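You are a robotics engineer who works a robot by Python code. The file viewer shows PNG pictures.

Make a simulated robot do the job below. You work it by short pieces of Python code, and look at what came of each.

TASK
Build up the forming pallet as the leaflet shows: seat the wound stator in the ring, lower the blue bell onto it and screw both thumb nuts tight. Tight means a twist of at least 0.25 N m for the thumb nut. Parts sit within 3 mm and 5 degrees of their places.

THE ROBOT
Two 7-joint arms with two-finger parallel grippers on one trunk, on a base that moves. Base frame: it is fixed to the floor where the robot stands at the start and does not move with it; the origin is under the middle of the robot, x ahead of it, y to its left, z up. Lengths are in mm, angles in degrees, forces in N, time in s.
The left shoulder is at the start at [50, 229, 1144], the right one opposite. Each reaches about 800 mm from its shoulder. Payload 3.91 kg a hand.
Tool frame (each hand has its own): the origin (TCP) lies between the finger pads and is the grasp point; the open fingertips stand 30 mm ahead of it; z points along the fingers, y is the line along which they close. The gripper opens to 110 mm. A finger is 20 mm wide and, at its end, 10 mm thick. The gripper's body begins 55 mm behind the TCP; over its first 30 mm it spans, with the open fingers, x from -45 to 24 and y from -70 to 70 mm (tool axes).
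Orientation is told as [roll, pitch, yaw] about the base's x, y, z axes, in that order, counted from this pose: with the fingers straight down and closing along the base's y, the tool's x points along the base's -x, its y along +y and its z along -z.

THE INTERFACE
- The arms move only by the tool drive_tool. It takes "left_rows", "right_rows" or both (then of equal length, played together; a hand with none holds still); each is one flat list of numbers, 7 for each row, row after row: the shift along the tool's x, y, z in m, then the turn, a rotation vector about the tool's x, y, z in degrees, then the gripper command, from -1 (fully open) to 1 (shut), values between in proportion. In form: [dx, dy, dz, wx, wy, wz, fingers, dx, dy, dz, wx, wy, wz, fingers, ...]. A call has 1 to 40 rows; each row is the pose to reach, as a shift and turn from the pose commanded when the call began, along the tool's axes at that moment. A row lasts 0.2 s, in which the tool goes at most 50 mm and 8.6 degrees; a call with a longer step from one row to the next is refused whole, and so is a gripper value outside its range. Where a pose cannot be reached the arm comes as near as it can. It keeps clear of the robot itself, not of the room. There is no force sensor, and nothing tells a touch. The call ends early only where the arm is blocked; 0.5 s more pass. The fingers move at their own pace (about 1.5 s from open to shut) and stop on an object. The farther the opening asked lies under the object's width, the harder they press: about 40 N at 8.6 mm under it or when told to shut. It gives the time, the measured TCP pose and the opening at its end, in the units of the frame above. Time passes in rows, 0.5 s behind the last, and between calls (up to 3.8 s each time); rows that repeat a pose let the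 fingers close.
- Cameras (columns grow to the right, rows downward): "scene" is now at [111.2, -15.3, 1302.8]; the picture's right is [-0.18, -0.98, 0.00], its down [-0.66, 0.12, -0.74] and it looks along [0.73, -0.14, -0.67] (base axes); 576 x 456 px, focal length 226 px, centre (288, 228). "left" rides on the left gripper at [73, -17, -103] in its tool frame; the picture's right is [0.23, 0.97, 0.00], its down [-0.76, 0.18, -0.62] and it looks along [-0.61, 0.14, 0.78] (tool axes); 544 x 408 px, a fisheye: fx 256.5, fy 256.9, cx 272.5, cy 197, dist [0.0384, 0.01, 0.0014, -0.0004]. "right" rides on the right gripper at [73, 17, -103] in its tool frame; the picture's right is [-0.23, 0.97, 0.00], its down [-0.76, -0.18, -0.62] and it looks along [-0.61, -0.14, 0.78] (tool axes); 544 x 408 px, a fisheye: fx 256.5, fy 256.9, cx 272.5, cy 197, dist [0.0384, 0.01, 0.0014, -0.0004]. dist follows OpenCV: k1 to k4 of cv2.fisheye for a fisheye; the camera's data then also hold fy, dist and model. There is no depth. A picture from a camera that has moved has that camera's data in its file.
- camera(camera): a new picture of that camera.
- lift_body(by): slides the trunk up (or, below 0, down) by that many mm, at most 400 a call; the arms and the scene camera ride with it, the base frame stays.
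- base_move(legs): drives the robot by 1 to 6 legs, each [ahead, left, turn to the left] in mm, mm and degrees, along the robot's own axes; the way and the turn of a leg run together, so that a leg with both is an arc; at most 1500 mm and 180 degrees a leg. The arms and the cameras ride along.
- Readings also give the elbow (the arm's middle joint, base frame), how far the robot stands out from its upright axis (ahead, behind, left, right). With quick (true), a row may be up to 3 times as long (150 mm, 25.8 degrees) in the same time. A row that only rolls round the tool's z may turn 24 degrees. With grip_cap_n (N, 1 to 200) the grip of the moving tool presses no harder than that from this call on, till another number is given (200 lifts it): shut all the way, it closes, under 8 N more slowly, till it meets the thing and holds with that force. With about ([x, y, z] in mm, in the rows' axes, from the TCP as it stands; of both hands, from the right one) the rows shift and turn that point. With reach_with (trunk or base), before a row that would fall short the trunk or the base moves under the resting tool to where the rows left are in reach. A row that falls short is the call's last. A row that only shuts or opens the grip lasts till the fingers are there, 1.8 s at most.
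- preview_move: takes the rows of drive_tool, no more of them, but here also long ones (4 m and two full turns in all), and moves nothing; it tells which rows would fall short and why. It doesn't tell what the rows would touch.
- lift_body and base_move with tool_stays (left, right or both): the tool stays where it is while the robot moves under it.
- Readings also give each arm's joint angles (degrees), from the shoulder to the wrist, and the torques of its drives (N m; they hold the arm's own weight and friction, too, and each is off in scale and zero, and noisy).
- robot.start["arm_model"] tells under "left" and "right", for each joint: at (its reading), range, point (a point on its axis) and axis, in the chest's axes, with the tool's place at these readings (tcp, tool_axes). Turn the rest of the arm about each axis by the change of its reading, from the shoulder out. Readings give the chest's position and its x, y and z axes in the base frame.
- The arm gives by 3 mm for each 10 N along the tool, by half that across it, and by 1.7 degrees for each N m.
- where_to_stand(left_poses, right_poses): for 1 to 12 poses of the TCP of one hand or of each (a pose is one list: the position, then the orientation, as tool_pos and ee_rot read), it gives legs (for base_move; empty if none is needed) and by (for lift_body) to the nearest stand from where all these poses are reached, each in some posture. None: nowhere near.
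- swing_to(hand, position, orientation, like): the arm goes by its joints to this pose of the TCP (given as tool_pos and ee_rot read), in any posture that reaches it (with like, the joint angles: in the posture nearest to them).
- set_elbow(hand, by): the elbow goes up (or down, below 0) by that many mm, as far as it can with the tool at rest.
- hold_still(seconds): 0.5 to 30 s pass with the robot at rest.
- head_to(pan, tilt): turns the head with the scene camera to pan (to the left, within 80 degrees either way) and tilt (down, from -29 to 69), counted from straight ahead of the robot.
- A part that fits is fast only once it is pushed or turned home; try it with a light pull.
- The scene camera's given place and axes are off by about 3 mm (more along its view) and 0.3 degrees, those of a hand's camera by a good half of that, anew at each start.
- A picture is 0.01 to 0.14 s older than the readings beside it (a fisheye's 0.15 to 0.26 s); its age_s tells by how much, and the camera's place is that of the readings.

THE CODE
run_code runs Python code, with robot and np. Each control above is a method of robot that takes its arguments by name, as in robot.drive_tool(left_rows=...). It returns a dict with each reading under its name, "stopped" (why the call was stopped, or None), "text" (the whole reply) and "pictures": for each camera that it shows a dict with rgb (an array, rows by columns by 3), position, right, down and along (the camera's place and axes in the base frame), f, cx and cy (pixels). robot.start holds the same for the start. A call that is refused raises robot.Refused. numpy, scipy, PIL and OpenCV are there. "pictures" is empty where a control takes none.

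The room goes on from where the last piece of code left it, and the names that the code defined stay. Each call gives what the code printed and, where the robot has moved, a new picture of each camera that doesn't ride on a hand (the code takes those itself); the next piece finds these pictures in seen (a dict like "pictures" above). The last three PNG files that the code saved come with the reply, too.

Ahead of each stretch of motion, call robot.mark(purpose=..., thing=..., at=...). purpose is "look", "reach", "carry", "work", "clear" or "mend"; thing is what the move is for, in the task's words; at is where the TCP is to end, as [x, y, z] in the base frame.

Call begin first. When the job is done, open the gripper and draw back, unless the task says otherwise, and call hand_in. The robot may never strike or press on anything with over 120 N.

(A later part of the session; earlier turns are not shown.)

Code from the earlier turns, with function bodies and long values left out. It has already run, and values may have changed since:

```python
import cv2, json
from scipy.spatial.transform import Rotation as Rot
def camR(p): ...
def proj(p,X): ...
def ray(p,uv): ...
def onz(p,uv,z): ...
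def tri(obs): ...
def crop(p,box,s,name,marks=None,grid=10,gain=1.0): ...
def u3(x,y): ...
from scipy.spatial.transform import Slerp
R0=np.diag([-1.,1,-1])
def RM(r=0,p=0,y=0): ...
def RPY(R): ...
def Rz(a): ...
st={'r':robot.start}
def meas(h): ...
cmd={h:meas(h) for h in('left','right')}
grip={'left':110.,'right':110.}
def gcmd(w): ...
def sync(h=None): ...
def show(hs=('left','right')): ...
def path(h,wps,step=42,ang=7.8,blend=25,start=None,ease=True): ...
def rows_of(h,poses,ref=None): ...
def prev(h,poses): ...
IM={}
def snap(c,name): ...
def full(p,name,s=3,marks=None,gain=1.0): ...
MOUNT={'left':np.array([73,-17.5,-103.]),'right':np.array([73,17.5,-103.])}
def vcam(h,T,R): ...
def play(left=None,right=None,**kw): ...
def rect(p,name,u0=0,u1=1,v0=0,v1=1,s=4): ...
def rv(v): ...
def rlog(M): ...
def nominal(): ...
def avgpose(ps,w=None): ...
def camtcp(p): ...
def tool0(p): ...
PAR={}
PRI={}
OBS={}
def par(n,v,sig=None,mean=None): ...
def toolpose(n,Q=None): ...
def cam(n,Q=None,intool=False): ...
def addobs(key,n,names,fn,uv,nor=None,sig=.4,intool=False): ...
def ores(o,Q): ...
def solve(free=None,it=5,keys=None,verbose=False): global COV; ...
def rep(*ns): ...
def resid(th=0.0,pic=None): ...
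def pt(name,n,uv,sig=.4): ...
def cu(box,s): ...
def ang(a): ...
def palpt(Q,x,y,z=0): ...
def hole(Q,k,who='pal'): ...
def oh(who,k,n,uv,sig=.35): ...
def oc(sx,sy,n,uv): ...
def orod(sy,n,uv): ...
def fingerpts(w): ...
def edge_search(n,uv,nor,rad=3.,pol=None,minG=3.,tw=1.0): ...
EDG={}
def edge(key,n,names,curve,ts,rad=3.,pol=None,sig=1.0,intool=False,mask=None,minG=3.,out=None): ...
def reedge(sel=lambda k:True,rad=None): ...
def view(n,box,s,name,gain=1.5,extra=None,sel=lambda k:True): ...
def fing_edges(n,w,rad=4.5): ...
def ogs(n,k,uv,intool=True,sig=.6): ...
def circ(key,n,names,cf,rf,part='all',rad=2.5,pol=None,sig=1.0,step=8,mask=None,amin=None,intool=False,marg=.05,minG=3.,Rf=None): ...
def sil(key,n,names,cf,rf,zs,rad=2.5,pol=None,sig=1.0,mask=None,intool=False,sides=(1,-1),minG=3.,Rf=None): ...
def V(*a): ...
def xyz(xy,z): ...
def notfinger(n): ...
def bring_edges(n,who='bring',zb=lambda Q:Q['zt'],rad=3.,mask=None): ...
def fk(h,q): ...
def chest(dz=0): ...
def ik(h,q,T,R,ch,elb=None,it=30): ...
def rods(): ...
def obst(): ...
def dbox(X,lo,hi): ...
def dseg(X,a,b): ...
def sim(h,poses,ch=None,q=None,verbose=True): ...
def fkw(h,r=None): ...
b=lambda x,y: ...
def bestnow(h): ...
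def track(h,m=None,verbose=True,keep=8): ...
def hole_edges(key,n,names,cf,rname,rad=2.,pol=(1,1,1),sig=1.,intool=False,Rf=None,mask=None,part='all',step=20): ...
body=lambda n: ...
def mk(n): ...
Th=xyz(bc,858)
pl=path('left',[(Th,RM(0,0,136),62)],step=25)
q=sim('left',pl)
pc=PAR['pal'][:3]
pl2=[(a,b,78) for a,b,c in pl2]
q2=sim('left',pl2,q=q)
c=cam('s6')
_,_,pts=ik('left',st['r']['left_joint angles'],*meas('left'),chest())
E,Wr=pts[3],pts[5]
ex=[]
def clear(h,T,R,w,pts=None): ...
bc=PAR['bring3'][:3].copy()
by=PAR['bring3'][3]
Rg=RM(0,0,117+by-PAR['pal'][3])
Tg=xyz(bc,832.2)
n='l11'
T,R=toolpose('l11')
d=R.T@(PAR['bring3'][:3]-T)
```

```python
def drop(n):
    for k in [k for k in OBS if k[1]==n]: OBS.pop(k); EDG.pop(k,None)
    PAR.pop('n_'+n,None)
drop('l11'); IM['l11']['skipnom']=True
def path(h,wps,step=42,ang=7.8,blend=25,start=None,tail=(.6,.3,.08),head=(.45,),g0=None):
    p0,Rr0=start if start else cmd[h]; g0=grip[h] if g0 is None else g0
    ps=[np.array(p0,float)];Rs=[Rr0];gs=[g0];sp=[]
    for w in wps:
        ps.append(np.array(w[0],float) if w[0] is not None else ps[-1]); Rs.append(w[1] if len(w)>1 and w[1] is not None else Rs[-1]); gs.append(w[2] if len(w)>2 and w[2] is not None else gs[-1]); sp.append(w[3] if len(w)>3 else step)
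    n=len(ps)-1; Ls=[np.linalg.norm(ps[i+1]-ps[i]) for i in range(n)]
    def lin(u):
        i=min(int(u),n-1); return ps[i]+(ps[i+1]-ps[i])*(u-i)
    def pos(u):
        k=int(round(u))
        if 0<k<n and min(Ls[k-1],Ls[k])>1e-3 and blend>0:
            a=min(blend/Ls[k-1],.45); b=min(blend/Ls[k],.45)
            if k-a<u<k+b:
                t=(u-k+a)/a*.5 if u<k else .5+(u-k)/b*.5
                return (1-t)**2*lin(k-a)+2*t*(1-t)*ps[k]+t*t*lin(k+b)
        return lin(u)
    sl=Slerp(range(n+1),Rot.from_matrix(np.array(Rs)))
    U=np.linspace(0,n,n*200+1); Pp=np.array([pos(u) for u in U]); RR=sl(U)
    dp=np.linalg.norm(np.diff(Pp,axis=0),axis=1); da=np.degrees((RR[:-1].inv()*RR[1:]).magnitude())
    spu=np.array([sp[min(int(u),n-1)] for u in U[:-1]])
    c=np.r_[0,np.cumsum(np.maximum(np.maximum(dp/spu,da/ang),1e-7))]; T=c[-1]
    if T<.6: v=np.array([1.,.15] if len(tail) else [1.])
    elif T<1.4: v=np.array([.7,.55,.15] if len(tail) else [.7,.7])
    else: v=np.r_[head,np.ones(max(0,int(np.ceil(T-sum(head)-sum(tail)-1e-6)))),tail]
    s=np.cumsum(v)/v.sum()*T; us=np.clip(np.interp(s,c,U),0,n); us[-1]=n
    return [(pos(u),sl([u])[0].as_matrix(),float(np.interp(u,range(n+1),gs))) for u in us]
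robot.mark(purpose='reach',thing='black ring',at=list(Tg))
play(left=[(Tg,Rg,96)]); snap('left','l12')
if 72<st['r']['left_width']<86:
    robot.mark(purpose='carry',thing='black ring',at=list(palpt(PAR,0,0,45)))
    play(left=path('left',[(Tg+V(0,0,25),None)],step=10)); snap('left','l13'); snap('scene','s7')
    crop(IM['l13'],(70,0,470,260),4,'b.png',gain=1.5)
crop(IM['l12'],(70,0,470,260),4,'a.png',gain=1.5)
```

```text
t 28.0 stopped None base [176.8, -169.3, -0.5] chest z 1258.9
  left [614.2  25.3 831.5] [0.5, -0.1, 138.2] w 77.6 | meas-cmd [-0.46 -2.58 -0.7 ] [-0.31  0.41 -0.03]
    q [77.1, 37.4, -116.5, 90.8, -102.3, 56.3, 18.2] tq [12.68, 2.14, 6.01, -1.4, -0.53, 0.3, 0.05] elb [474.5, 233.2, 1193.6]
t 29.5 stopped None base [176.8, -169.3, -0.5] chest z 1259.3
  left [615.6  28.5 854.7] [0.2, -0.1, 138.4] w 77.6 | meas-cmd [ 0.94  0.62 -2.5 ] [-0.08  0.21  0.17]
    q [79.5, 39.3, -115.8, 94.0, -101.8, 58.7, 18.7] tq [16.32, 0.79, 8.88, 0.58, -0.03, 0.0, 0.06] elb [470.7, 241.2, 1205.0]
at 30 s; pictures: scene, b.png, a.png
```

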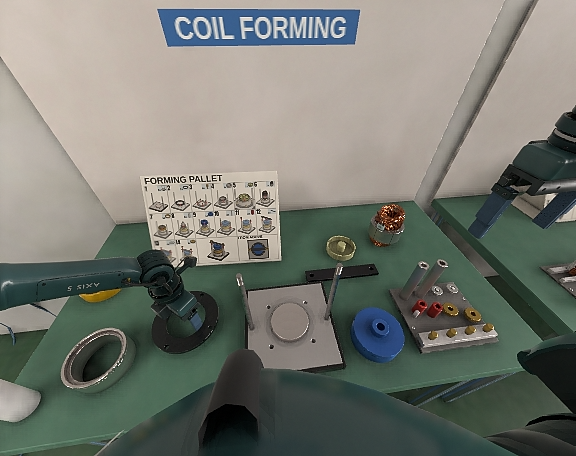

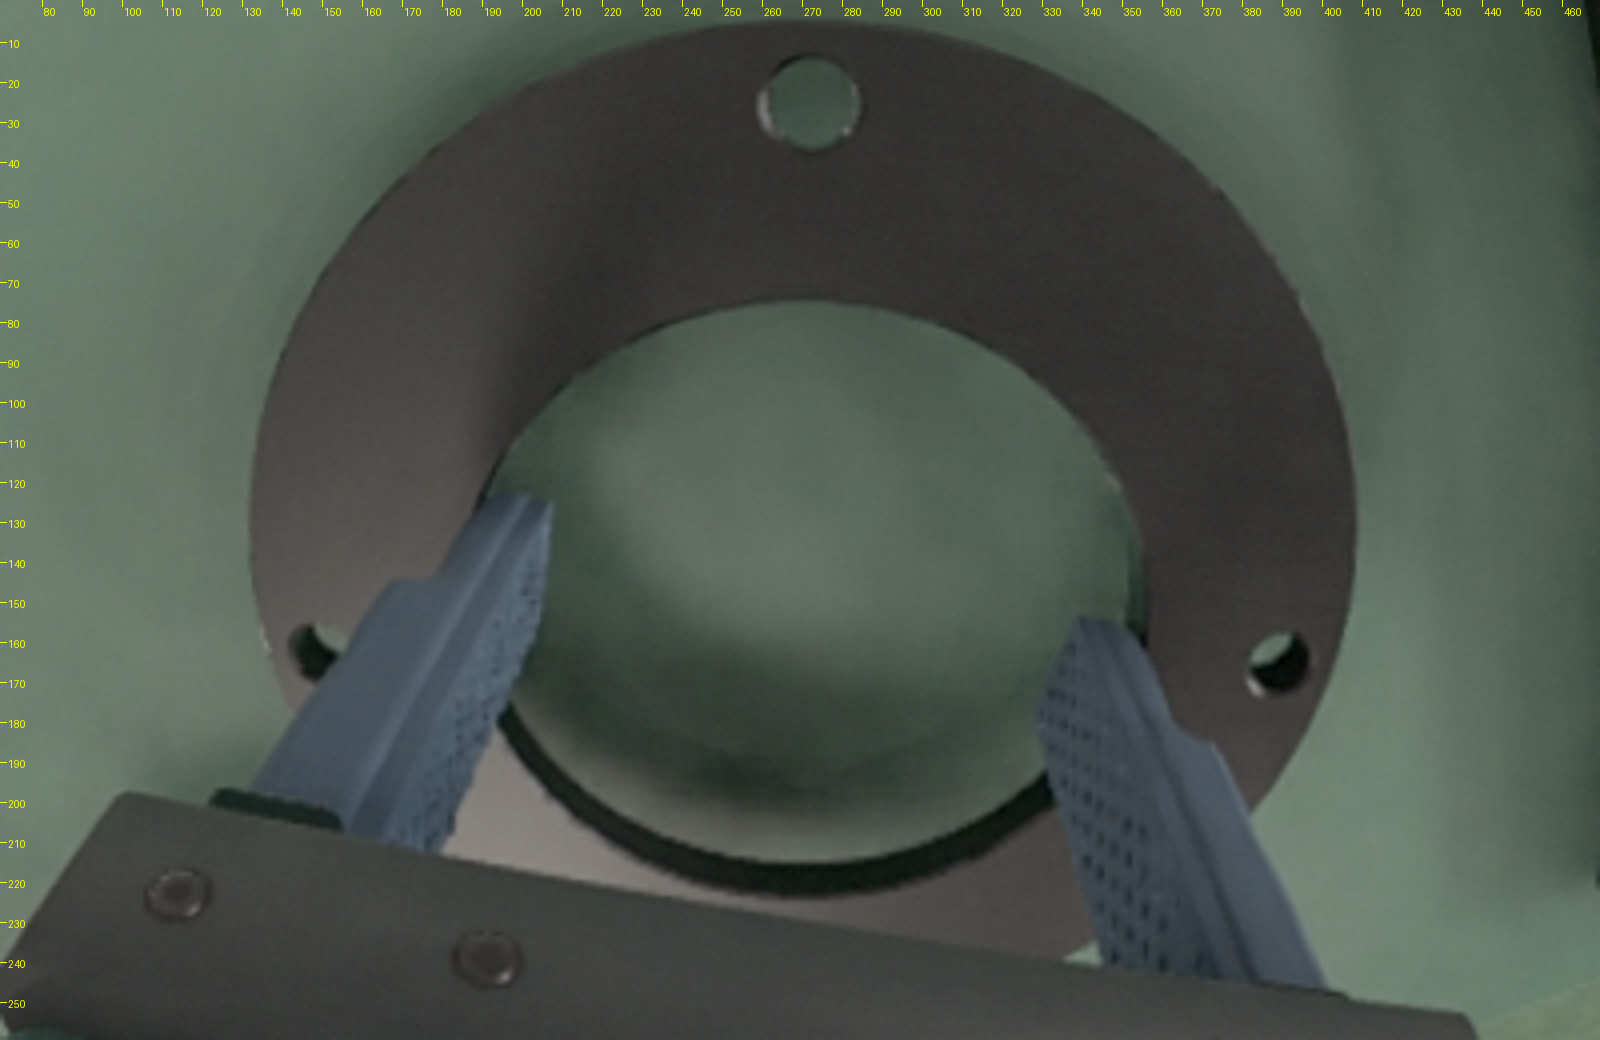

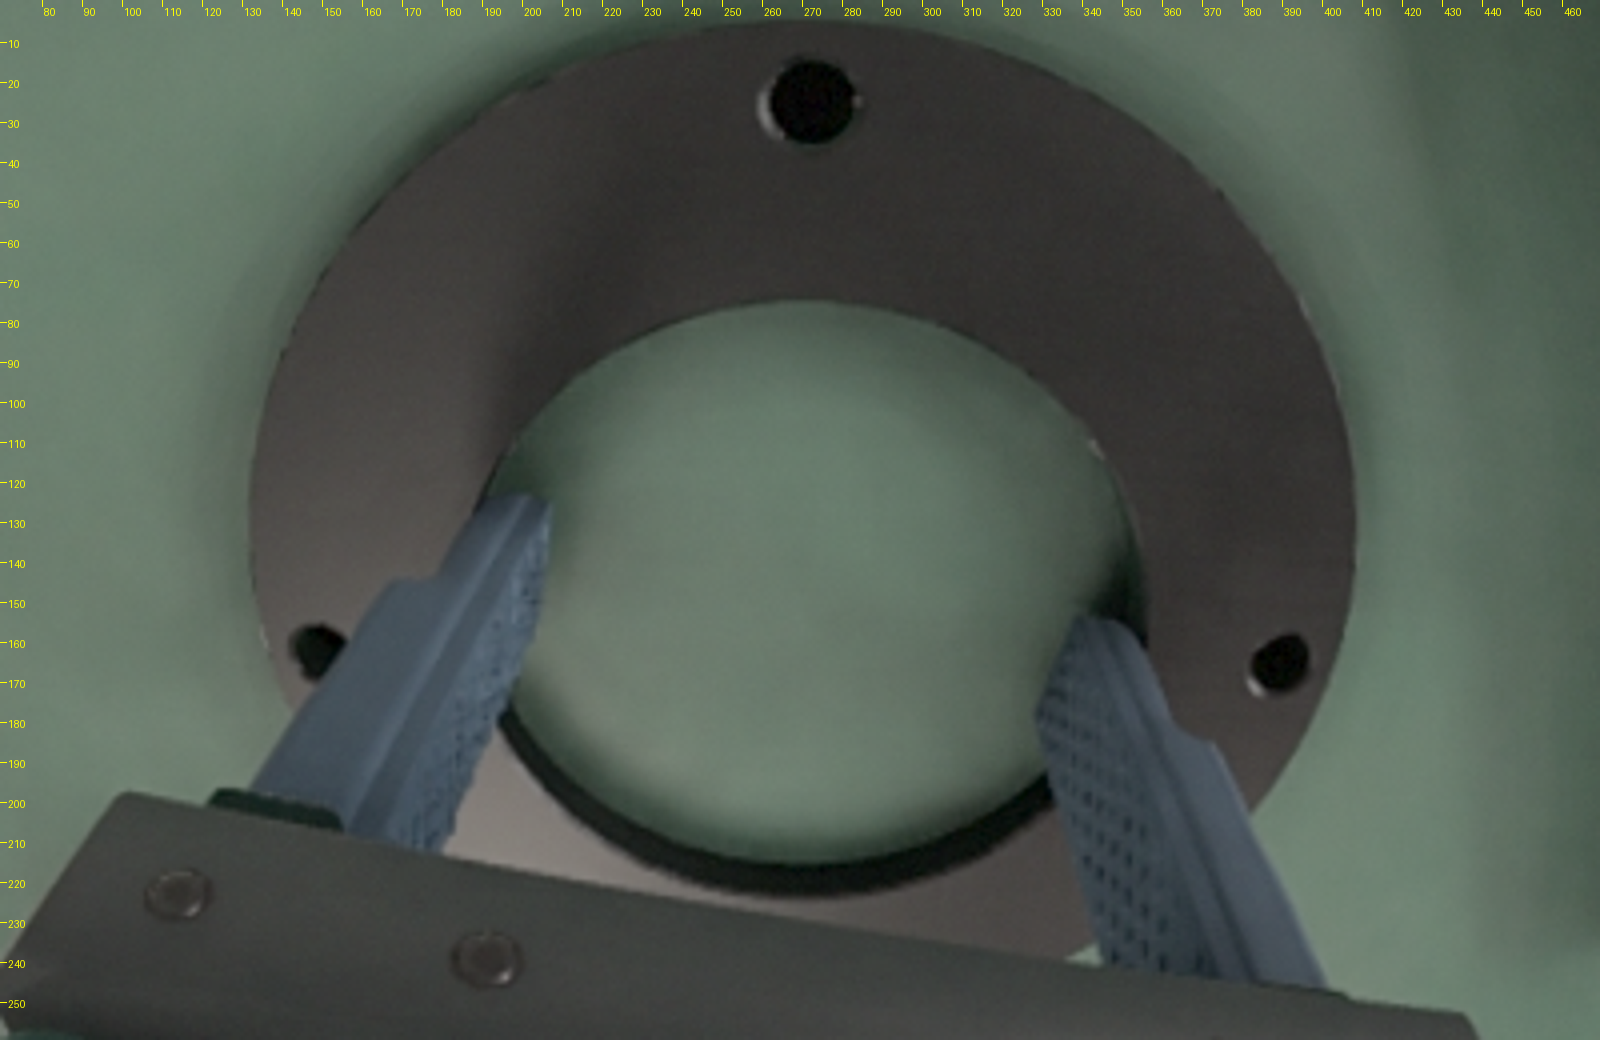

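```python
for n in('l3','l4','l6','l10'): PRI['n_'+n][1][:]=[2,2,2,.3,.3,.6]
PRI['n_r2'][1][:]=[.6,.6,2,.1,.1,.1]
def heldR(name): return lambda Q:rv([Q[name][3],Q[name][4],0])@R0@Rz(Q[name][5])
def heldP(name,v=(0,0,0)): return lambda Q:Q[name][:3]+heldR(name)(Q)@(np.array(v(Q) if callable(v) else v,float))
def bring_held(n,nm):
    Rf=heldR(nm); m=mk(n); kw=dict(intool=True,Rf=Rf,mask=m)
    circ((nm,'ot'),n,[nm,'brd'],heldP(nm),lambda Q:Q['brd'][0],'away',3,pol=[1,1,1],step=5,**kw)
    circ((nm,'it'),n,[nm,'brd'],heldP(nm),lambda Q:Q['brd'][1],'nearall',3,pol=[-1,-1,-1],step=5,**kw)
    circ((nm,'ib'),n,[nm,'brd'],heldP(nm,(0,0,-8)),lambda Q:Q['brd'][1],'faraway',3,pol=[-1,-1,-1],step=5,marg=.15,**kw)
par('hb',[0,0,23.5,0,0,17.8-138.2],[5,5,5,1,1,5])
bring_held('l13','hb'); bring_held('l12','hb')
for k in(3,2): hole_edges(('hb','he',k),'l12',['hb','pald'],heldP('hb',lambda Q,k=k:Q['pald'][0]*ang(45+90*k)[0]-V(0,0,.8)),'bhr',rad=3,intool=True,Rf=heldR('hb'))
solve(['hb']); reedge(lambda k:k[0][0]=='hb',2); solve(it=6)
rep('hb','pal','pald','brd','zt','boss','m_left','m_right','bring','bring2','bring3','n_l3','n_l6','n_l10'); resid(.3,'l12');resid(.3,'l13')
view('l12',(120,0,420,240),5,'a.png')
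```

```text
hb [  -2.49    0.1    23.72    0.41    0.06 -122.32] +- [0.33 0.18 0.54 0.26 0.31 0.25]
pal [ 553.   -238.55  822.19   -3.46] +- [0.53 0.38 0.78 0.09]
pald [ 73.96 110.46 110.75  99.88 229.13] +- [0.14 0.31 0.3  0.36 0.61]
brd [83.7  49.83] +- [0.17 0.12]
zt [799.75] +- [0.5]
boss [49.3  14.59] +- [0.54 1.52]
m_left [ 0.9   1.57 -0.16 -0.12  0.06 -0.09] +- [0.19 0.28 0.6  0.11 0.11 0.06]
m_right [ 1.78 -1.9  -1.94 -0.1  -0.22  0.03] +- [0.2  0.29 0.61 0.12 0.11 0.06]
bring [509.64   7.37 808.34  14.45] +- [0.61 0.53 0.58 0.15]
bring2 [603.12  23.76 808.07  15.22] +- [0.53 0.61 0.5  0.21]
bring3 [614.55  27.61 808.22  17.74] +- [2.02 2.01 0.29 0.61]
n_l3 [ 1.33 -0.14  0.55 -0.13 -0.13  0.44] +- [0.77 0.69 0.61 0.22 0.21 0.19]
n_l6 [-0.08 -0.68 -0.77 -0.11 -0.1  -0.17] +- [0.49 0.51 0.52 0.17 0.17 0.21]
n_l10 [-0.   -0.   -0.47 -0.31 -0.02  0.  ] +- [1.99 1.99 0.49 0.2  0.21 0.6 ]
(('hb', 'ot'), 'l12') rms 0.76 med -0.12 n 34
(('hb', 'he', 3), 'l12') rms 0.85 med 0.06 n 9
(('hb', 'he', 2), 'l12') rms 0.89 med 0.82 n 5
at 30 s; pictures: a.png
```

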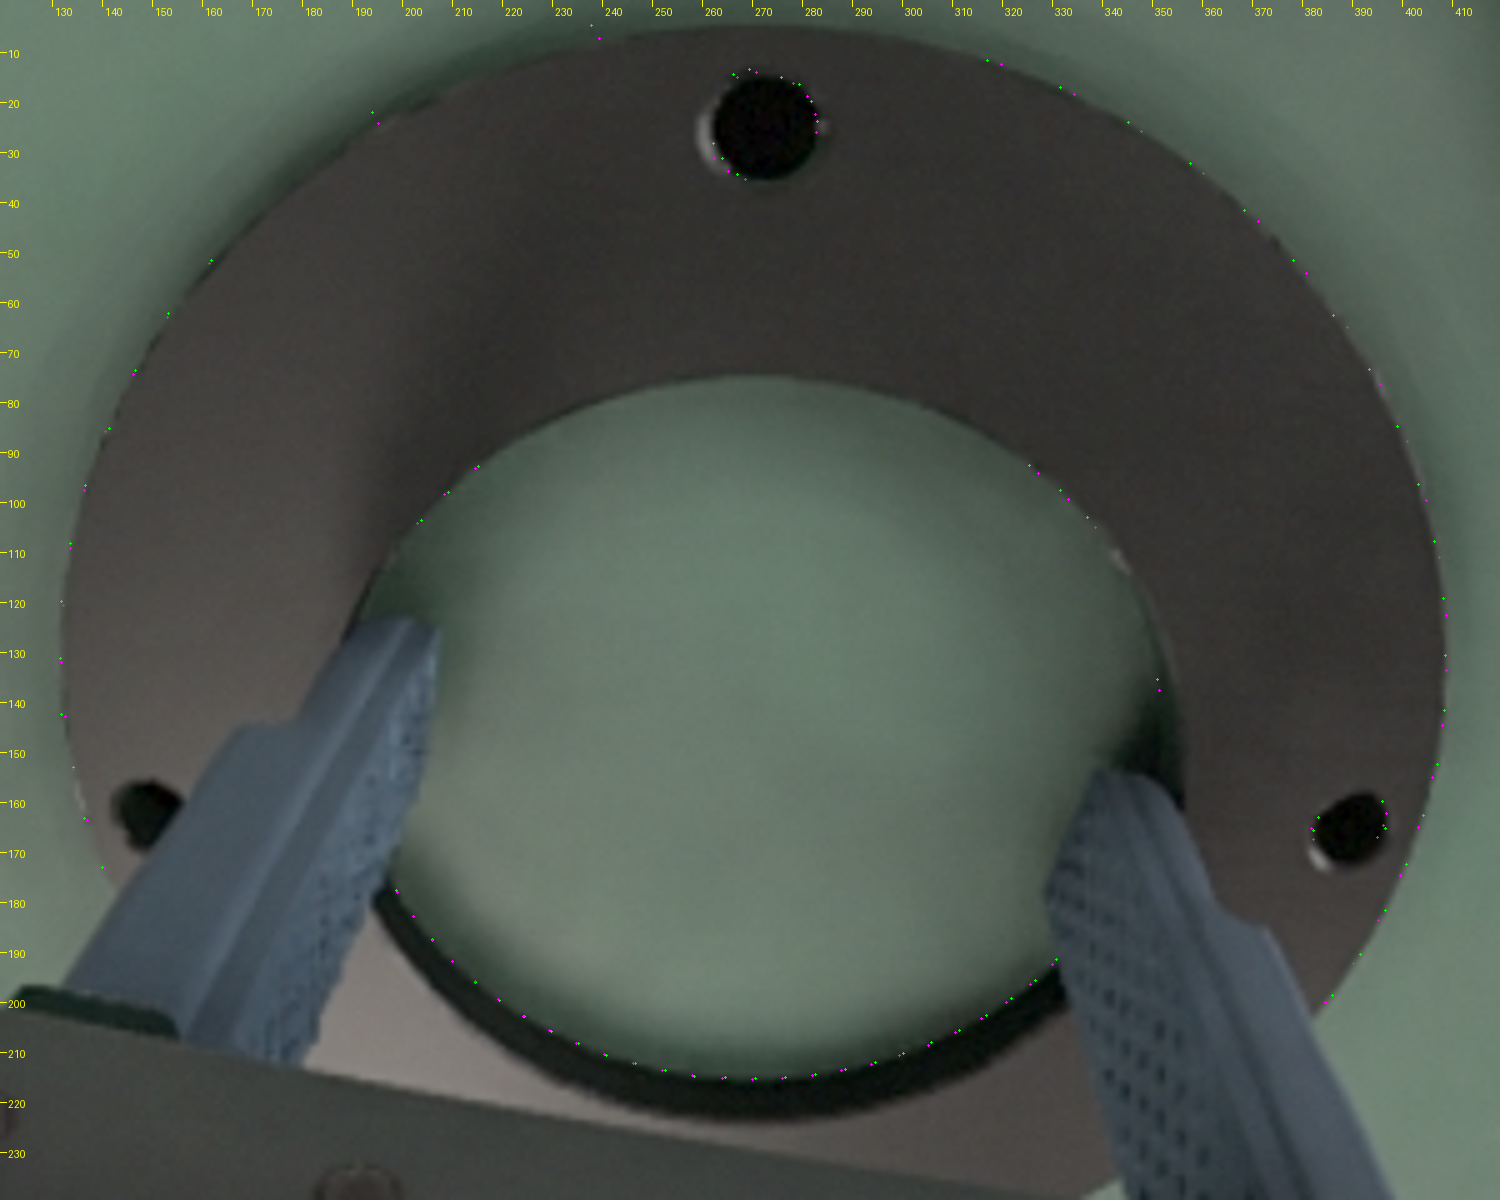

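```python
for _ in range(2):
    reedge(lambda k:k[0][0]=='hb',2.5); solve(['hb'])
rep('hb'); resid(.3,'l12');resid(.3,'l13')
print('diff 12-13',np.abs(IM['l12']['rgb'].astype(float)-IM['l13']['rgb'])[0:70,260:290].mean())
hb=PAR['hb']; pc=PAR['pal'][:3]
Rp=RM(0,0,PAR['pal'][3]-hb[5]); print(RPY(Rp))
Tp=xyz(pc,866)-Rp@V(hb[0],hb[1],0)
c0=cmd['left'][0]
for de in(0,40,60):
    q,err,pts=ik('left',st['r']['left_joint angles'],*cmd['left'],chest(),elb=st['r']['left_elbow'][2]+de,it=100)
    pl=path('left',[(c0+V(-5,-20,245),None),(Tp+V(0,0,245),Rp),(Tp,None)],blend=45,step=36); sim('left',pl,q=q)
def ringclear(pl,r=84,zb=-33):
    m=999
    for T,R,_ in pl:
        for b in rods():
            dr=np.hypot(*(T-b)[:2])-r-5; dz=T[2]+zb-(b[2]+229); m=min(m,max(dr,dz) if min(dr,dz)<0 else np.hypot(dr,dz))
    return m
print(ringclear(pl))
```

```text
hb [  -2.62    0.1    23.71    0.39    0.22 -122.75] +- [0.07 0.12 0.14 0.19 0.19 0.14]
(('hb', 'ot'), 'l12') rms 0.60 med -0.06 n 38
(('hb', 'ib'), 'l12') rms 0.50 med 0.07 n 27
(('hb', 'he', 3), 'l12') rms 0.55 med 0.41 n 18
(('hb', 'he', 2), 'l12') rms 1.03 med -0.00 n 18
(('hb', 'it'), 'l12') rms 0.37 med 0.02 n 19
(('hb', 'ot'), 'l13') rms 0.39 med 0.01 n 42
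diff 12-13 7.953650793650794
[  0.     0.   119.29]
left 23 rows; err 0.0 q [  80.   -3. -117.   81.  -97.   63.   28.] limit margins [ 65.  20.  30.  35.  63.  31. 142.] elbow [ 528.   25. 1195.] {'body': 37, 'wrist': 47, 'cam': 42, 'fing': 20, 'fore': 14, 'upper': 159}
left 23 rows; err 0.0 q [  88.   -8. -128.   81.  -86.   53.   28.] limit margins [ 52.  15.  16.  35.  71.  41. 143.] elbow [ 530.   -2. 1236.] {'body': 37, 'wrist': 47, 'cam': 42, 'fing': 20, 'fore': 27, 'upper': 172}
left 23 rows; err 0.0 q [  92.  -11. -133.   81.  -79.   47.   27.] limit margins [ 46.  12.   9.  35.  75.  47. 144.] elbow [ 527.  -18. 1256.] {'body': 37, 'wrist': 47, 'cam': 42, 'fing': 20, 'fore': 34, 'upper': 179}
8.867353089425649
at 30 s; pictures: none, as the robot has not moved
```

```python
robot.mark(purpose='carry',thing='black ring',at=list(Tp))
r=robot.set_elbow(hand='left',by=35); st['r']=r; show(('left',))
TAIL=(.6,.3,.08,.01)
pl=path('left',[(c0+V(-5,-15,255),None),(Tp+V(0,0,262),Rp),(Tp+V(0,0,70),None,None,34),(Tp+V(0,0,22),None,None,20)],blend=42,step=36,tail=TAIL); sim('left',pl); print(ringclear(pl))
play(left=pl); snap('left','l14'); snap('right','r4'); snap('scene','s8')
pc=PAR['pal'][:3]
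view('l14',(0,0,544,300),3,'a.png',extra=np.vstack([pc+V(0,0,14.5)+49.3*ang(np.arange(0,360,5))]+[hole(PAR,k)+5*ang(np.arange(0,360,30)) for k in range(4)]))
```

```text
t 30.7 stopped None base [176.8, -169.3, -0.5] chest z 1258.3
  left [615.4  28.2 854.7] [0.2, -0.1, 138.4] w 77.6 | meas-cmd [ 0.74  0.32 -2.5 ] [-0.08  0.21  0.17]
    q [88.9, 34.2, -130.2, 93.9, -94.3, 49.4, 20.3] tq [16.17, -0.53, 8.57, -0.5, -0.05, 0.07, 0.12] elb [492.4, 221.5, 1242.9]
left 26 rows; err 0.0 q [  91.   -7. -126.   84.  -84.   54.   29.] limit margins [ 52.  16.  17.  35.  70.  40. 143.] elbow [ 533.    3. 1252.] {'body': 37, 'wrist': 47, 'cam': 42, 'fing': 33, 'fore': 43, 'upper': 187}
8.867353089425634
t 36.3 stopped None base [176.8, -169.3, -0.5] chest z 1258.3
  left [ 554.4 -240.7  885.1] [-0.2, 0.1, 119.5] w 77.7 | meas-cmd [ 0.03  0.08 -2.9 ] [ 0.01 -0.22  0.21]
    q [88.0, -5.3, -122.9, 83.8, -88.6, 57.2, 29.3] tq [15.77, -0.69, 9.14, -1.34, 0.09, 0.11, 0.07] elb [530.4, 10.5, 1236.4]
at 36 s; pictures: scene, a.png
```

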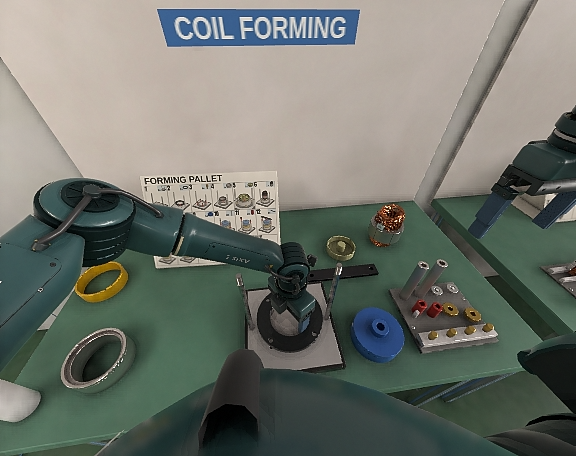

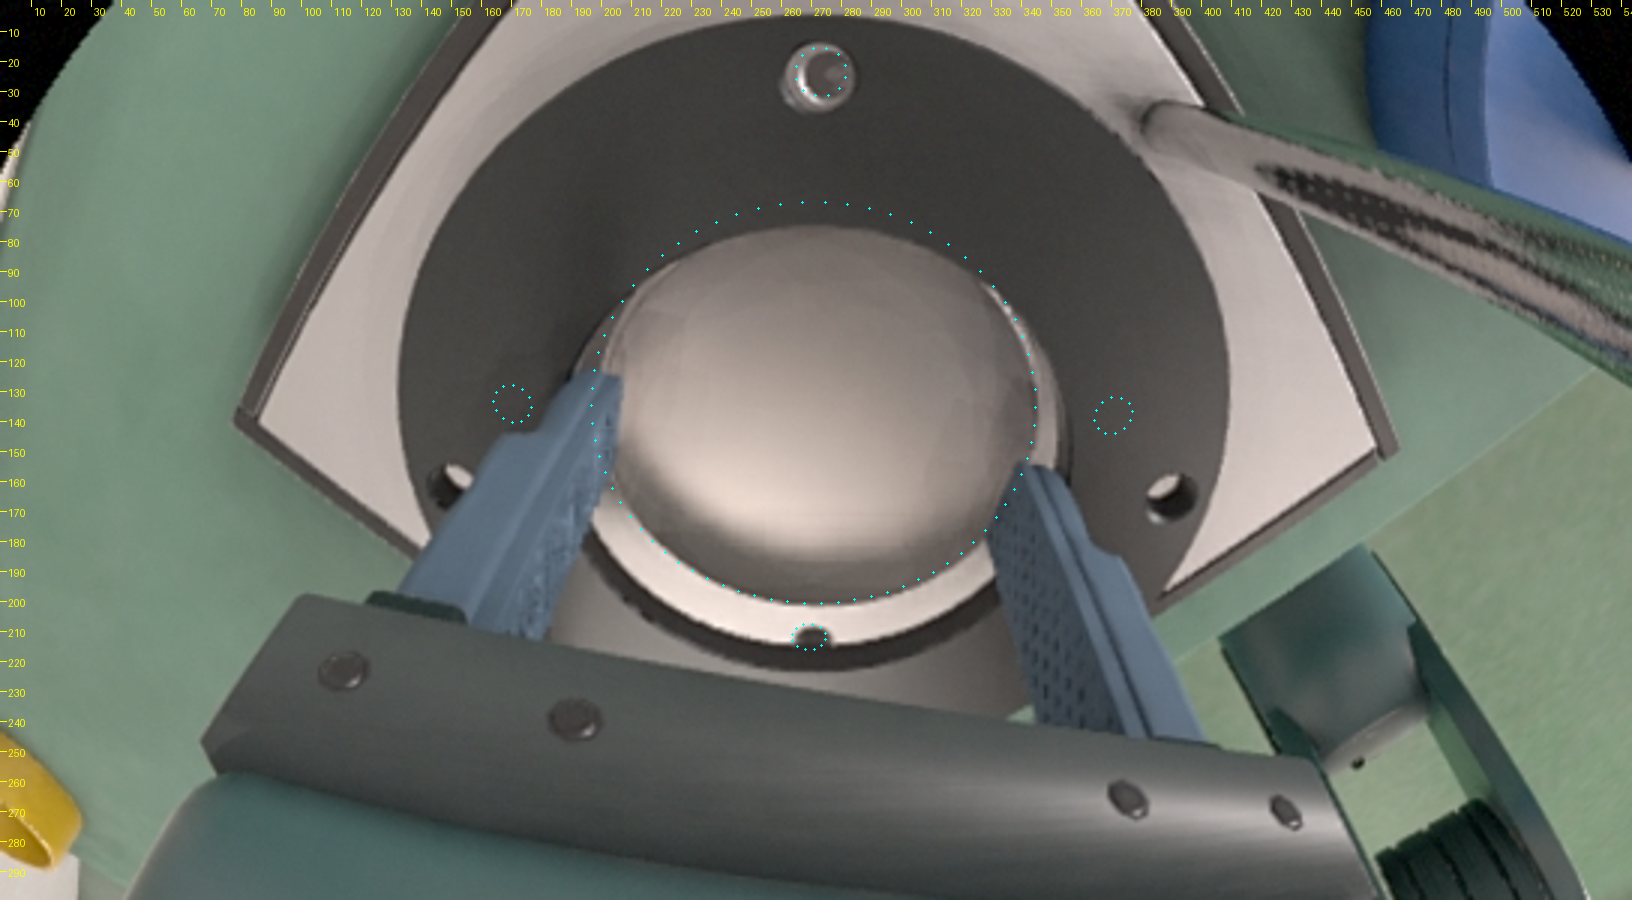

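```python
def pal_edges(n,mask,rad=3.,sides=(0,1,2,3)):
    for i in sides:
        ax=i%2; s=1 if i<2 else -1
        def cv(Q,c,t,ax=ax,s=s):
            a=Q['pal']; L=np.zeros((len(t),3)); L[:,ax]=s*Q['pald'][1+ax]; L[:,1-ax]=t; return a[:3]+L@Rz(a[3]).T
        edge(('pal','e',i),n,['pal','pald'],cv,np.arange(-104,105,6.),rad,pol=[-1,-1,-1],mask=mask,minG=12,out=lambda Q,c,t:np.tile(Q['pal'][:3],(len(t),1)))
def polymask(pts,grow=0):
    m=np.zeros((500,700),np.uint8); cv2.fillConvexPoly(m,cv2.convexHull(np.round(pts).astype(np.int32)),1)
    if grow: m=cv2.dilate(m,np.ones((2*grow+1,)*2,np.uint8))
    return lambda uv:m[np.clip(np.round(uv[:,1]).astype(int),0,499),np.clip(np.round(uv[:,0]).astype(int),0,699)]==0
def AND(*ms): return lambda uv:np.all([m(uv) for m in ms],0)
n='l14'
par('hb2',PAR['hb'],[5,5,5,1,1,5]); bring_held(n,'hb2')
ringm=polymask(proj(cam(n,intool=True),PAR['hb'][:3]+84*ang(np.arange(0,360,5))),4)
rodm=polymask(np.array([[378,30],[400,30],[544,78],[544,135],[380,52]]),3)
pal_edges(n,AND(mk(n),ringm,rodm))
par('phr',[4.6])
hole_edges(('pal','he',3),n,['pal','pald'],lambda Q:hole(Q,3)-V(0,0,.8),'phr',rad=2.5,step=15)
hole_edges(('pal','he',1),n,['pal','pald'],lambda Q:hole(Q,1)-V(0,0,.0),'bhr',rad=2,step=20,mask=lambda uv:uv[:,1]<213)
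circ(('boss','t'),n,['pal','boss'],lambda Q:Q['pal'][:3]+V(0,0,Q['boss'][1]),lambda Q:Q['boss'][0],'away',2.5,pol=[1,1,1],mask=AND(mk(n),lambda uv:uv[:,1]>165),step=5)
par('bhr2',[5.])
circ(('hb2','he',3),n,['hb2','pald','bhr2'],heldP('hb2',lambda Q:Q['pald'][0]*ang(315)[0]-V(0,0,3)),lambda Q:Q['bhr2'][0],'all',2,pol=[-1,-1,-1],intool=True,Rf=heldR('hb2'),step=15)
solve(); reedge(lambda k:k[1]==n,2); solve()
rep('hb','hb2','pal','pald','boss','phr','bhr2','n_l14'); resid(.0,n)
view(n,(70,0,470,230),4,'a.png'); view(n,(245,0,300,50),20,'b.png',gain=1.2)
```

```text
hb [  -2.28    0.02   23.26    0.43    0.3  -122.76] +- [0.24 0.14 0.46 0.2  0.24 0.16]
hb2 [  -2.16    0.15   23.43    0.48    0.87 -122.74] +- [0.25 0.2  0.48 0.3  0.31 0.19]
pal [ 552.07 -238.92  822.72   -3.47] +- [0.3  0.29 0.58 0.09]
pald [ 74.   110.08 110.54  99.79 229.22] +- [0.13 0.24 0.25 0.35 0.54]
boss [49.21 14.9 ] +- [0.49 0.79]
phr [4.77] +- [0.17]
bhr2 [5.23] +- [0.12]
n_l14 [ 0.4   0.21  0.13  0.04 -0.07  0.02] +- [0.35 0.3  0.34 0.07 0.07 0.07]
(('hb2', 'ot'), 'l14') rms 0.15 med -0.02 n 41
(('hb2', 'it'), 'l14') rms 0.39 med -0.10 n 20
(('hb2', 'ib'), 'l14') rms 0.32 med 0.03 n 31
(('pal', 'e', 0), 'l14') rms 0.25 med 0.25 n 20
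(('pal', 'e', 1), 'l14') rms 0.20 med 0.19 n 8
(('pal', 'e', 2), 'l14') rms 0.32 med -0.33 n 10
(('pal', 'e', 3), 'l14') rms 0.15 med 0.06 n 14
(('pal', 'he', 3), 'l14') rms 0.64 med 0.04 n 20
(('pal', 'he', 1), 'l14') rms 0.20 med 0.05 n 10
(('boss', 't'), 'l14') rms 0.22 med -0.02 n 27
(('hb2', 'he', 3), 'l14') rms 0.49 med -0.04 n 21
at 36 s; pictures: a.png, b.png
```

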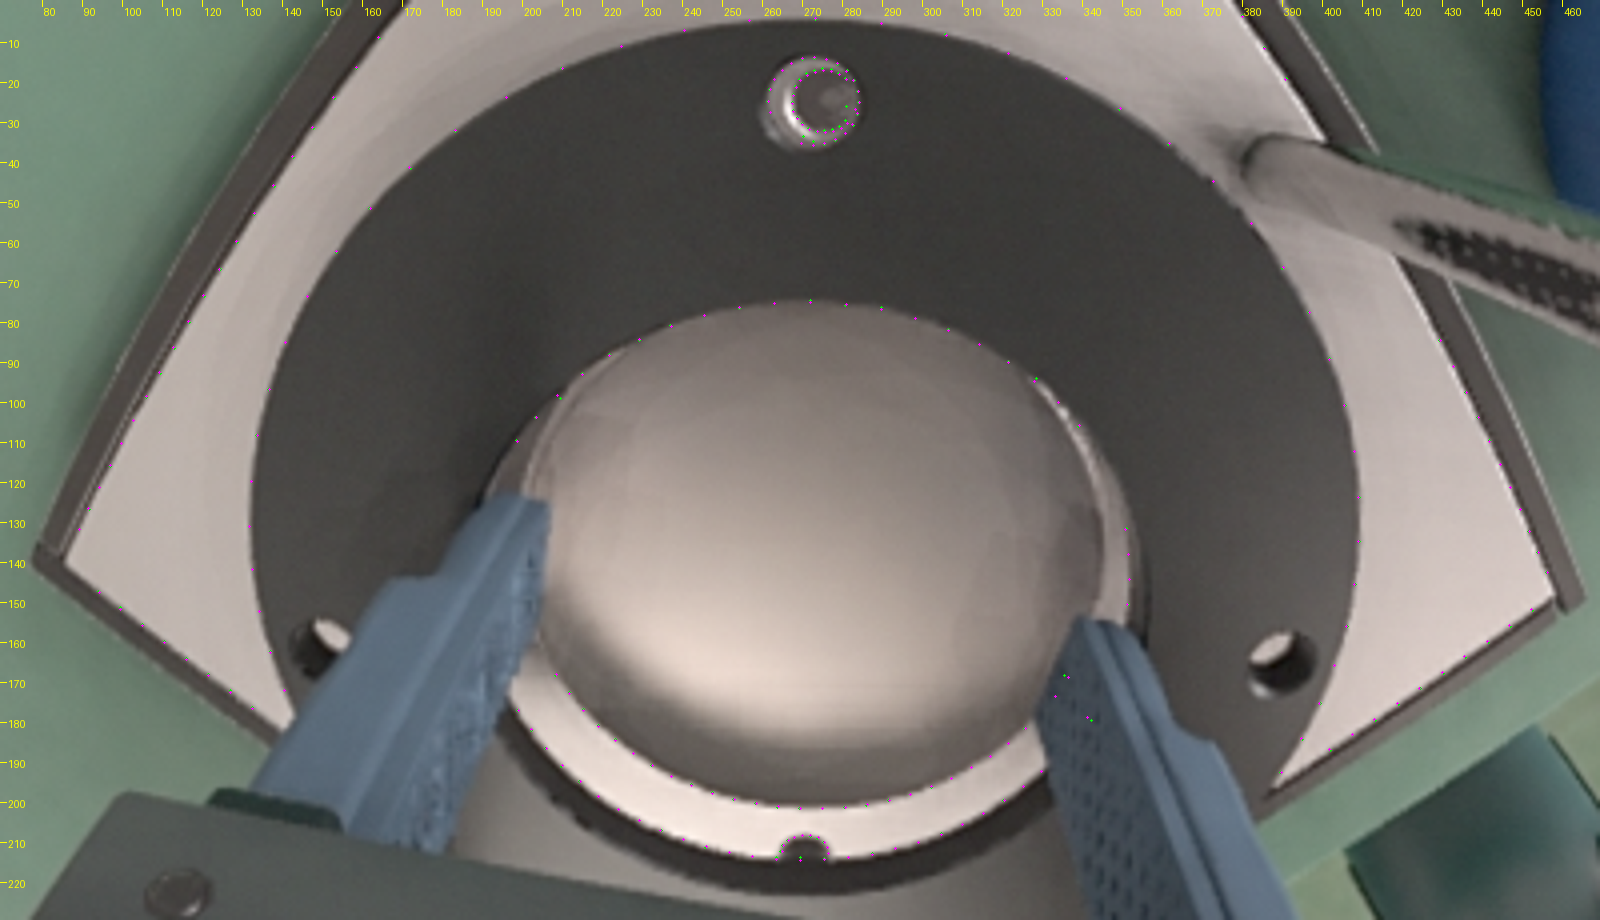

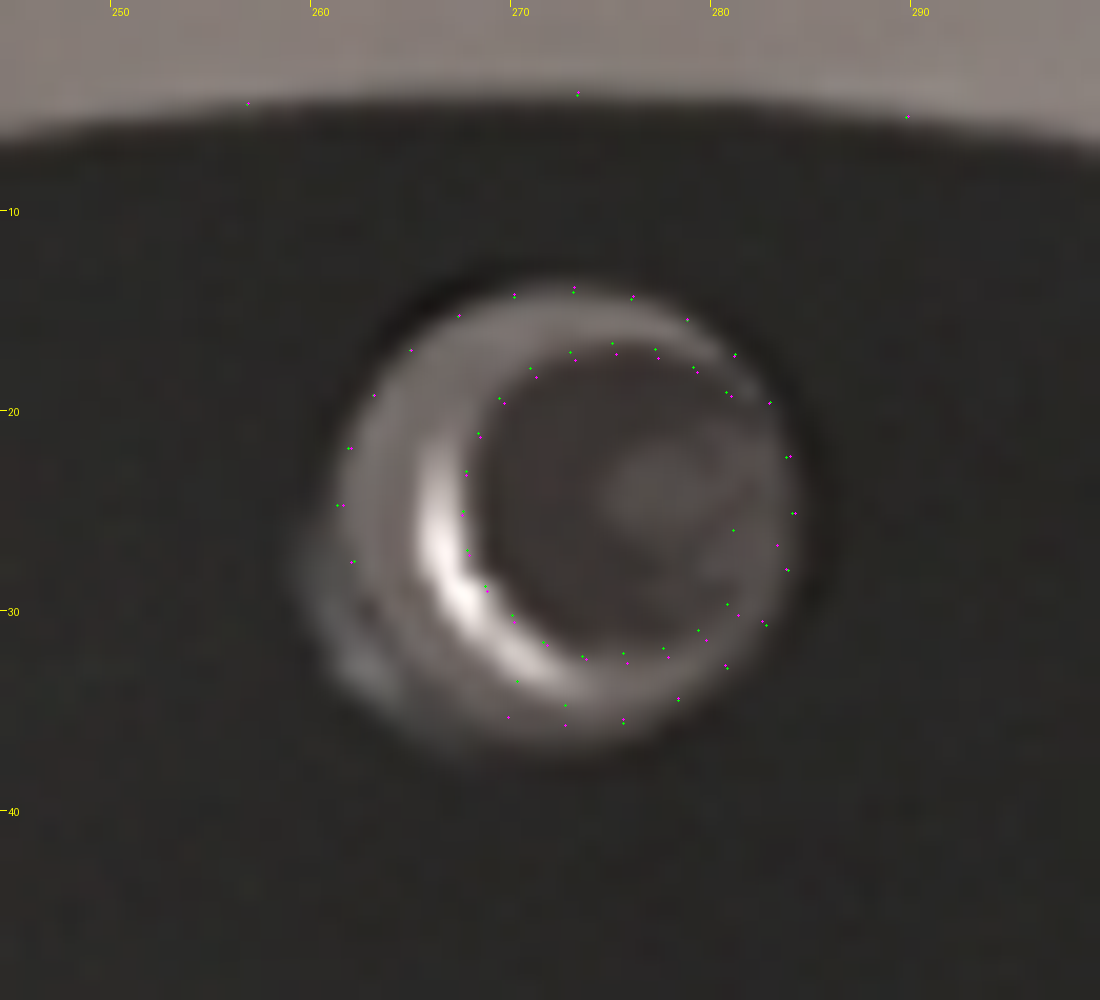

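```python
def heldworld(n,nm):
    T,R=toolpose(n); return T+R@PAR[nm][:3],R@heldR(nm)(PAR)
def correct(h,n,nm,Ptarget,yaw=None,level=1.0):
    """new commanded pose that takes the held part's origin to Ptarget, upright, at this yaw"""
    Pw,Rw=heldworld(n,nm); e=Rot.from_matrix(Rw).as_euler('xyz',degrees=True)
    Rt=Rot.from_euler('xyz',[e[0]*(1-level),e[1]*(1-level),e[2] if yaw is None else yaw],degrees=True).as_matrix(); G=Rt@Rw.T
    print('part at',Pw,'rpy',e,'-> shift',np.array(Ptarget)-Pw,'turn',rlog(G))
    T,R=toolpose(n); Tn=G@(T-Pw)+Ptarget
    return cmd[h][0]+(Tn-T),G@cmd[h][1]
pc=PAR['pal'][:3]; zb=pc[2]+PAR['boss'][1]
Tn,Rn=correct('left','l14','hb2',xyz(pc,zb+8+.8),PAR['pal'][3],level=.7)
robot.mark(purpose='carry',thing='black ring',at=list(Tn))
play(left=path('left',[(Tn+V(0,0,8),Rn),(Tn,None)],step=7,tail=TAIL)); snap('left','l15')
n='l15'; par('hb3',PAR['hb2'],[5,5,5,1,1,5]); bring_held(n,'hb3')
pal_edges(n,AND(mk(n),ringm,polymask(np.array([[378,20],[420,20],[544,78],[544,150],[380,62]]),3)))
hole_edges(('pal','he',3),n,['pal','pald'],lambda Q:hole(Q,3)-V(0,0,.8),'phr',rad=2.,step=15)
circ(('hb3','he',3),n,['hb3','pald','bhr2'],heldP('hb3',lambda Q:Q['pald'][0]*ang(315)[0]-V(0,0,3)),lambda Q:Q['bhr2'][0],'all',2,pol=[-1,-1,-1],intool=True,Rf=heldR('hb3'),step=15)
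solve(['hb3','n_l15']); reedge(lambda k:k[1]==n,2); solve(['hb3','n_l15']); rep('hb3','n_l15'); resid(.0,n)
correct('left','l15','hb3',xyz(pc,zb+6.5),PAR['pal'][3])
view(n,(70,0,470,250),4,'a.png'); view(n,(245,0,300,50),20,'b.png',gain=1.2)
```

```text
part at [ 553.33 -238.5   861.25] rpy [-0.49 -1.07 -3.24] -> shift [ -1.26  -0.43 -14.83] turn [ 0.39  0.73 -0.23]
t 37.8 stopped None base [176.8, -169.3, -0.5] chest z 1258.3
  left [ 553.3 -241.5  869.9] [0.5, -0.7, 119.1] w 77.7 | meas-cmd [-0.09 -0.13 -3.24] [-0.02  0.05  0.04]
    q [85.9, -6.1, -123.6, 81.5, -88.5, 57.0, 27.8] tq [15.65, -0.83, 8.78, -1.01, -0.11, 0.03, 0.11] elb [531.4, 6.4, 1225.9]
hb3 [  -2.23   -0.     24.11    0.31    2.17 -122.8 ] +- [0.1  0.2  0.22 0.36 0.29 0.19]
n_l15 [ 0.04 -0.39  0.51  0.   -0.02  0.02] +- [0.17 0.18 0.19 0.07 0.07 0.07]
(('hb3', 'ot'), 'l15') rms 0.36 med -0.10 n 41
(('hb3', 'it'), 'l15') rms 0.68 med -0.05 n 18
(('hb3', 'ib'), 'l15') rms 0.73 med 0.25 n 27
(('pal', 'e', 0), 'l15') rms 0.12 med 0.03 n 20
(('pal', 'e', 1), 'l15') rms 0.33 med 0.32 n 9
(('pal', 'e', 2), 'l15') rms 0.09 med -0.04 n 13
(('pal', 'e', 3), 'l15') rms 0.47 med 0.48 n 9
(('pal', 'he', 3), 'l15') rms 0.78 med 0.39 n 15
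(('hb3', 'he', 3), 'l15') rms 0.39 med -0.01 n 24
part at [ 551.77 -239.09  846.32] rpy [-1.34 -0.68 -3.66] -> shift [ 0.29  0.17 -2.2 ] turn [1.38 0.59 0.2 ]
at 38 s; pictures: scene, a.png, b.png
```

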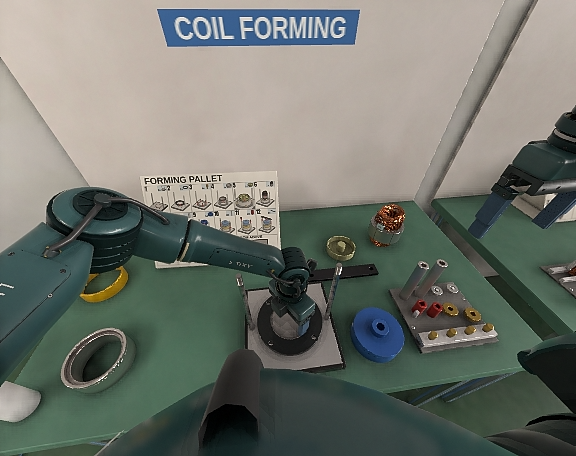

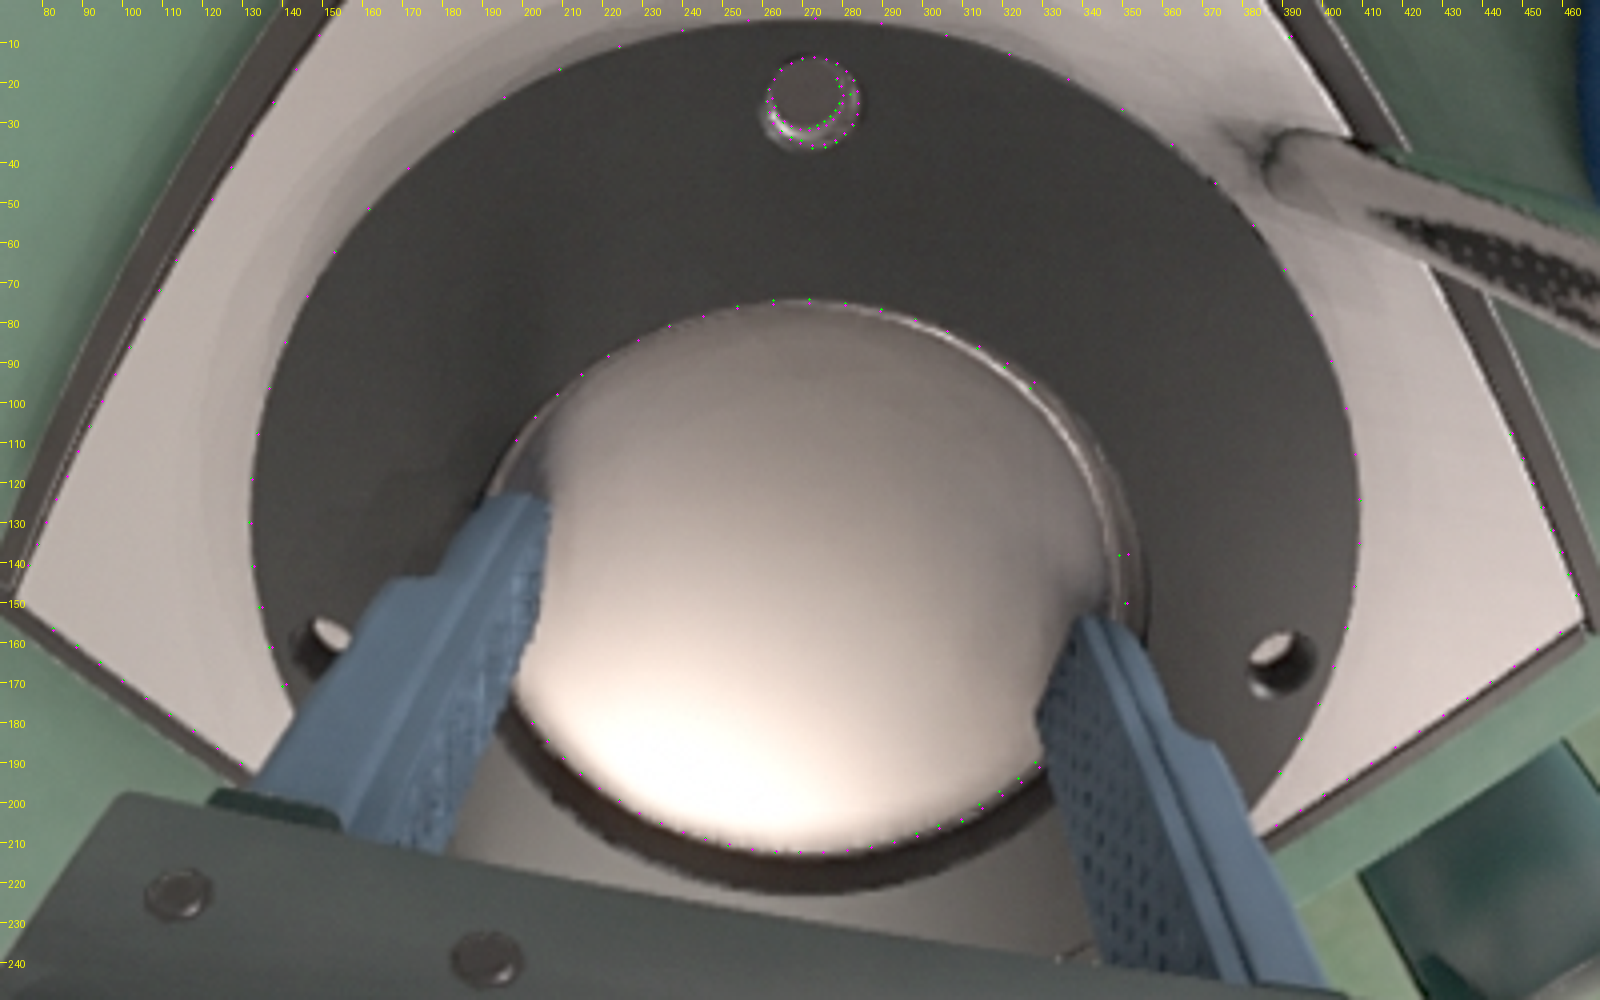

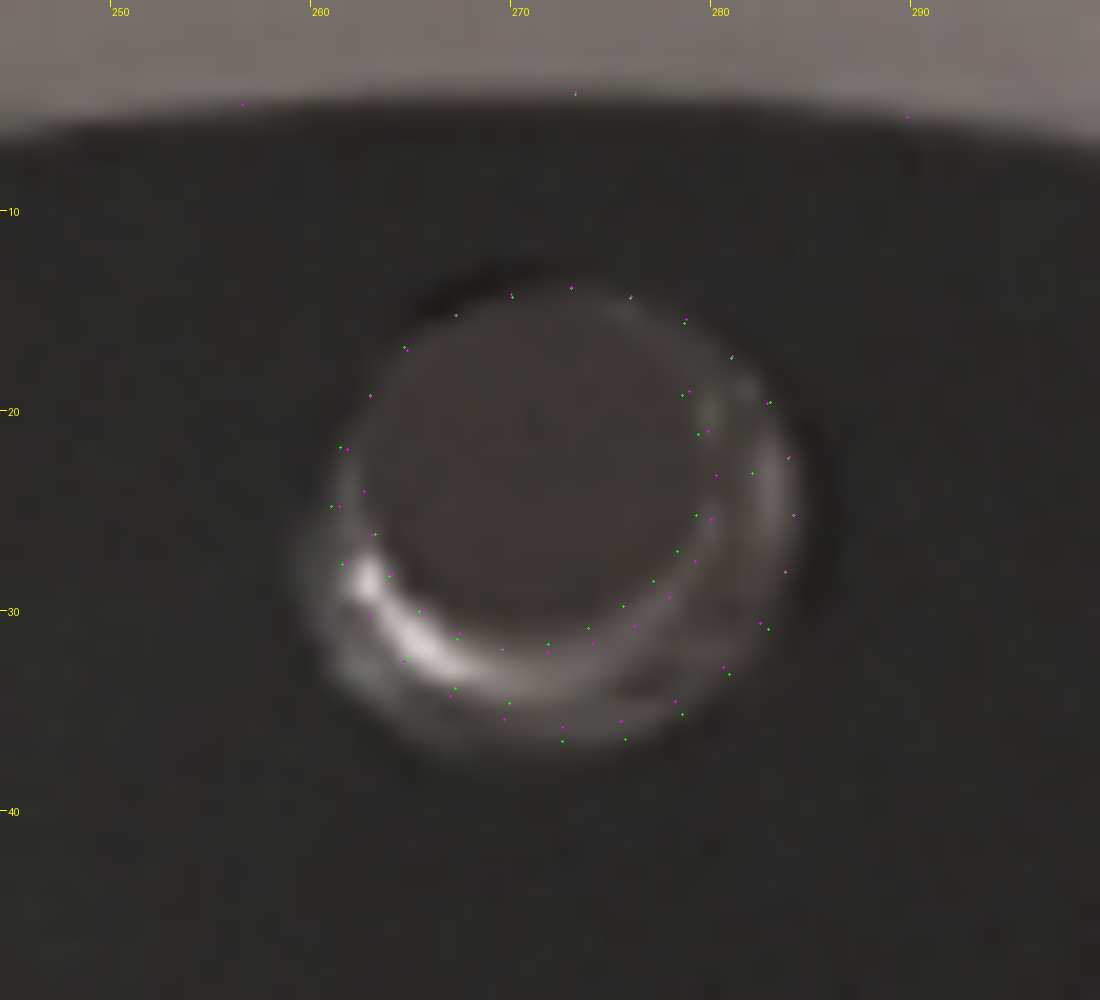

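```python
drop_keys=[k for k in OBS if k[0][0]=='hb3']
for k in drop_keys: OBS.pop(k); EDG.pop(k)
Tn,Rn=correct('left','l15','hb2',xyz(pc,zb+6.4),PAR['pal'][3]-.05,level=.3)
robot.mark(purpose='carry',thing='black ring',at=list(Tn))
play(left=path('left',[(Tn,Rn)],step=3)); snap('left','l16')
robot.mark(purpose='clear',thing='black ring',at=list(Tn))
play(left=[(Tn,Rn,64)]); snap('left','l17')
crop(IM['l16'],(70,0,470,250),4,'a.png',gain=1.5); crop(IM['l17'],(70,0,470,250),4,'b.png',gain=1.5)
```

```text
part at [ 551.68 -239.23  847.01] rpy [-0.16 -0.12 -3.61] -> shift [ 0.38  0.31 -2.98] turn [0.05 0.03 0.09]
t 38.6 stopped None base [176.8, -169.3, -0.5] chest z 1258.5
  left [ 553.3 -241.7  869.7] [0.1, -0.7, 119.3] w 77.7 | meas-cmd [-0.49 -0.62 -0.46] [ 0.13 -0.33  0.15]
    q [85.9, -6.3, -123.7, 81.3, -88.6, 57.1, 28.0] tq [13.7, -0.68, 7.5, -2.89, -0.62, -0.49, 0.01] elb [530.7, 5.9, 1224.7]
t 39.4 stopped None base [176.9, -169.3, -0.5] chest z 1258.4
  left [ 555.6 -241.2  870.1] [0.3, -0.6, 119.3] w 63.9 | meas-cmd [ 1.81 -0.12 -0.06] [-0.06 -0.2   0.15]
    q [85.8, -6.1, -123.5, 81.0, -88.4, 57.1, 27.5] tq [12.2, -0.36, 5.71, -0.71, 0.03, 0.1, 0.14] elb [531.0, 5.7, 1225.6]
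at 39 s; pictures: scene, a.png, b.png
```

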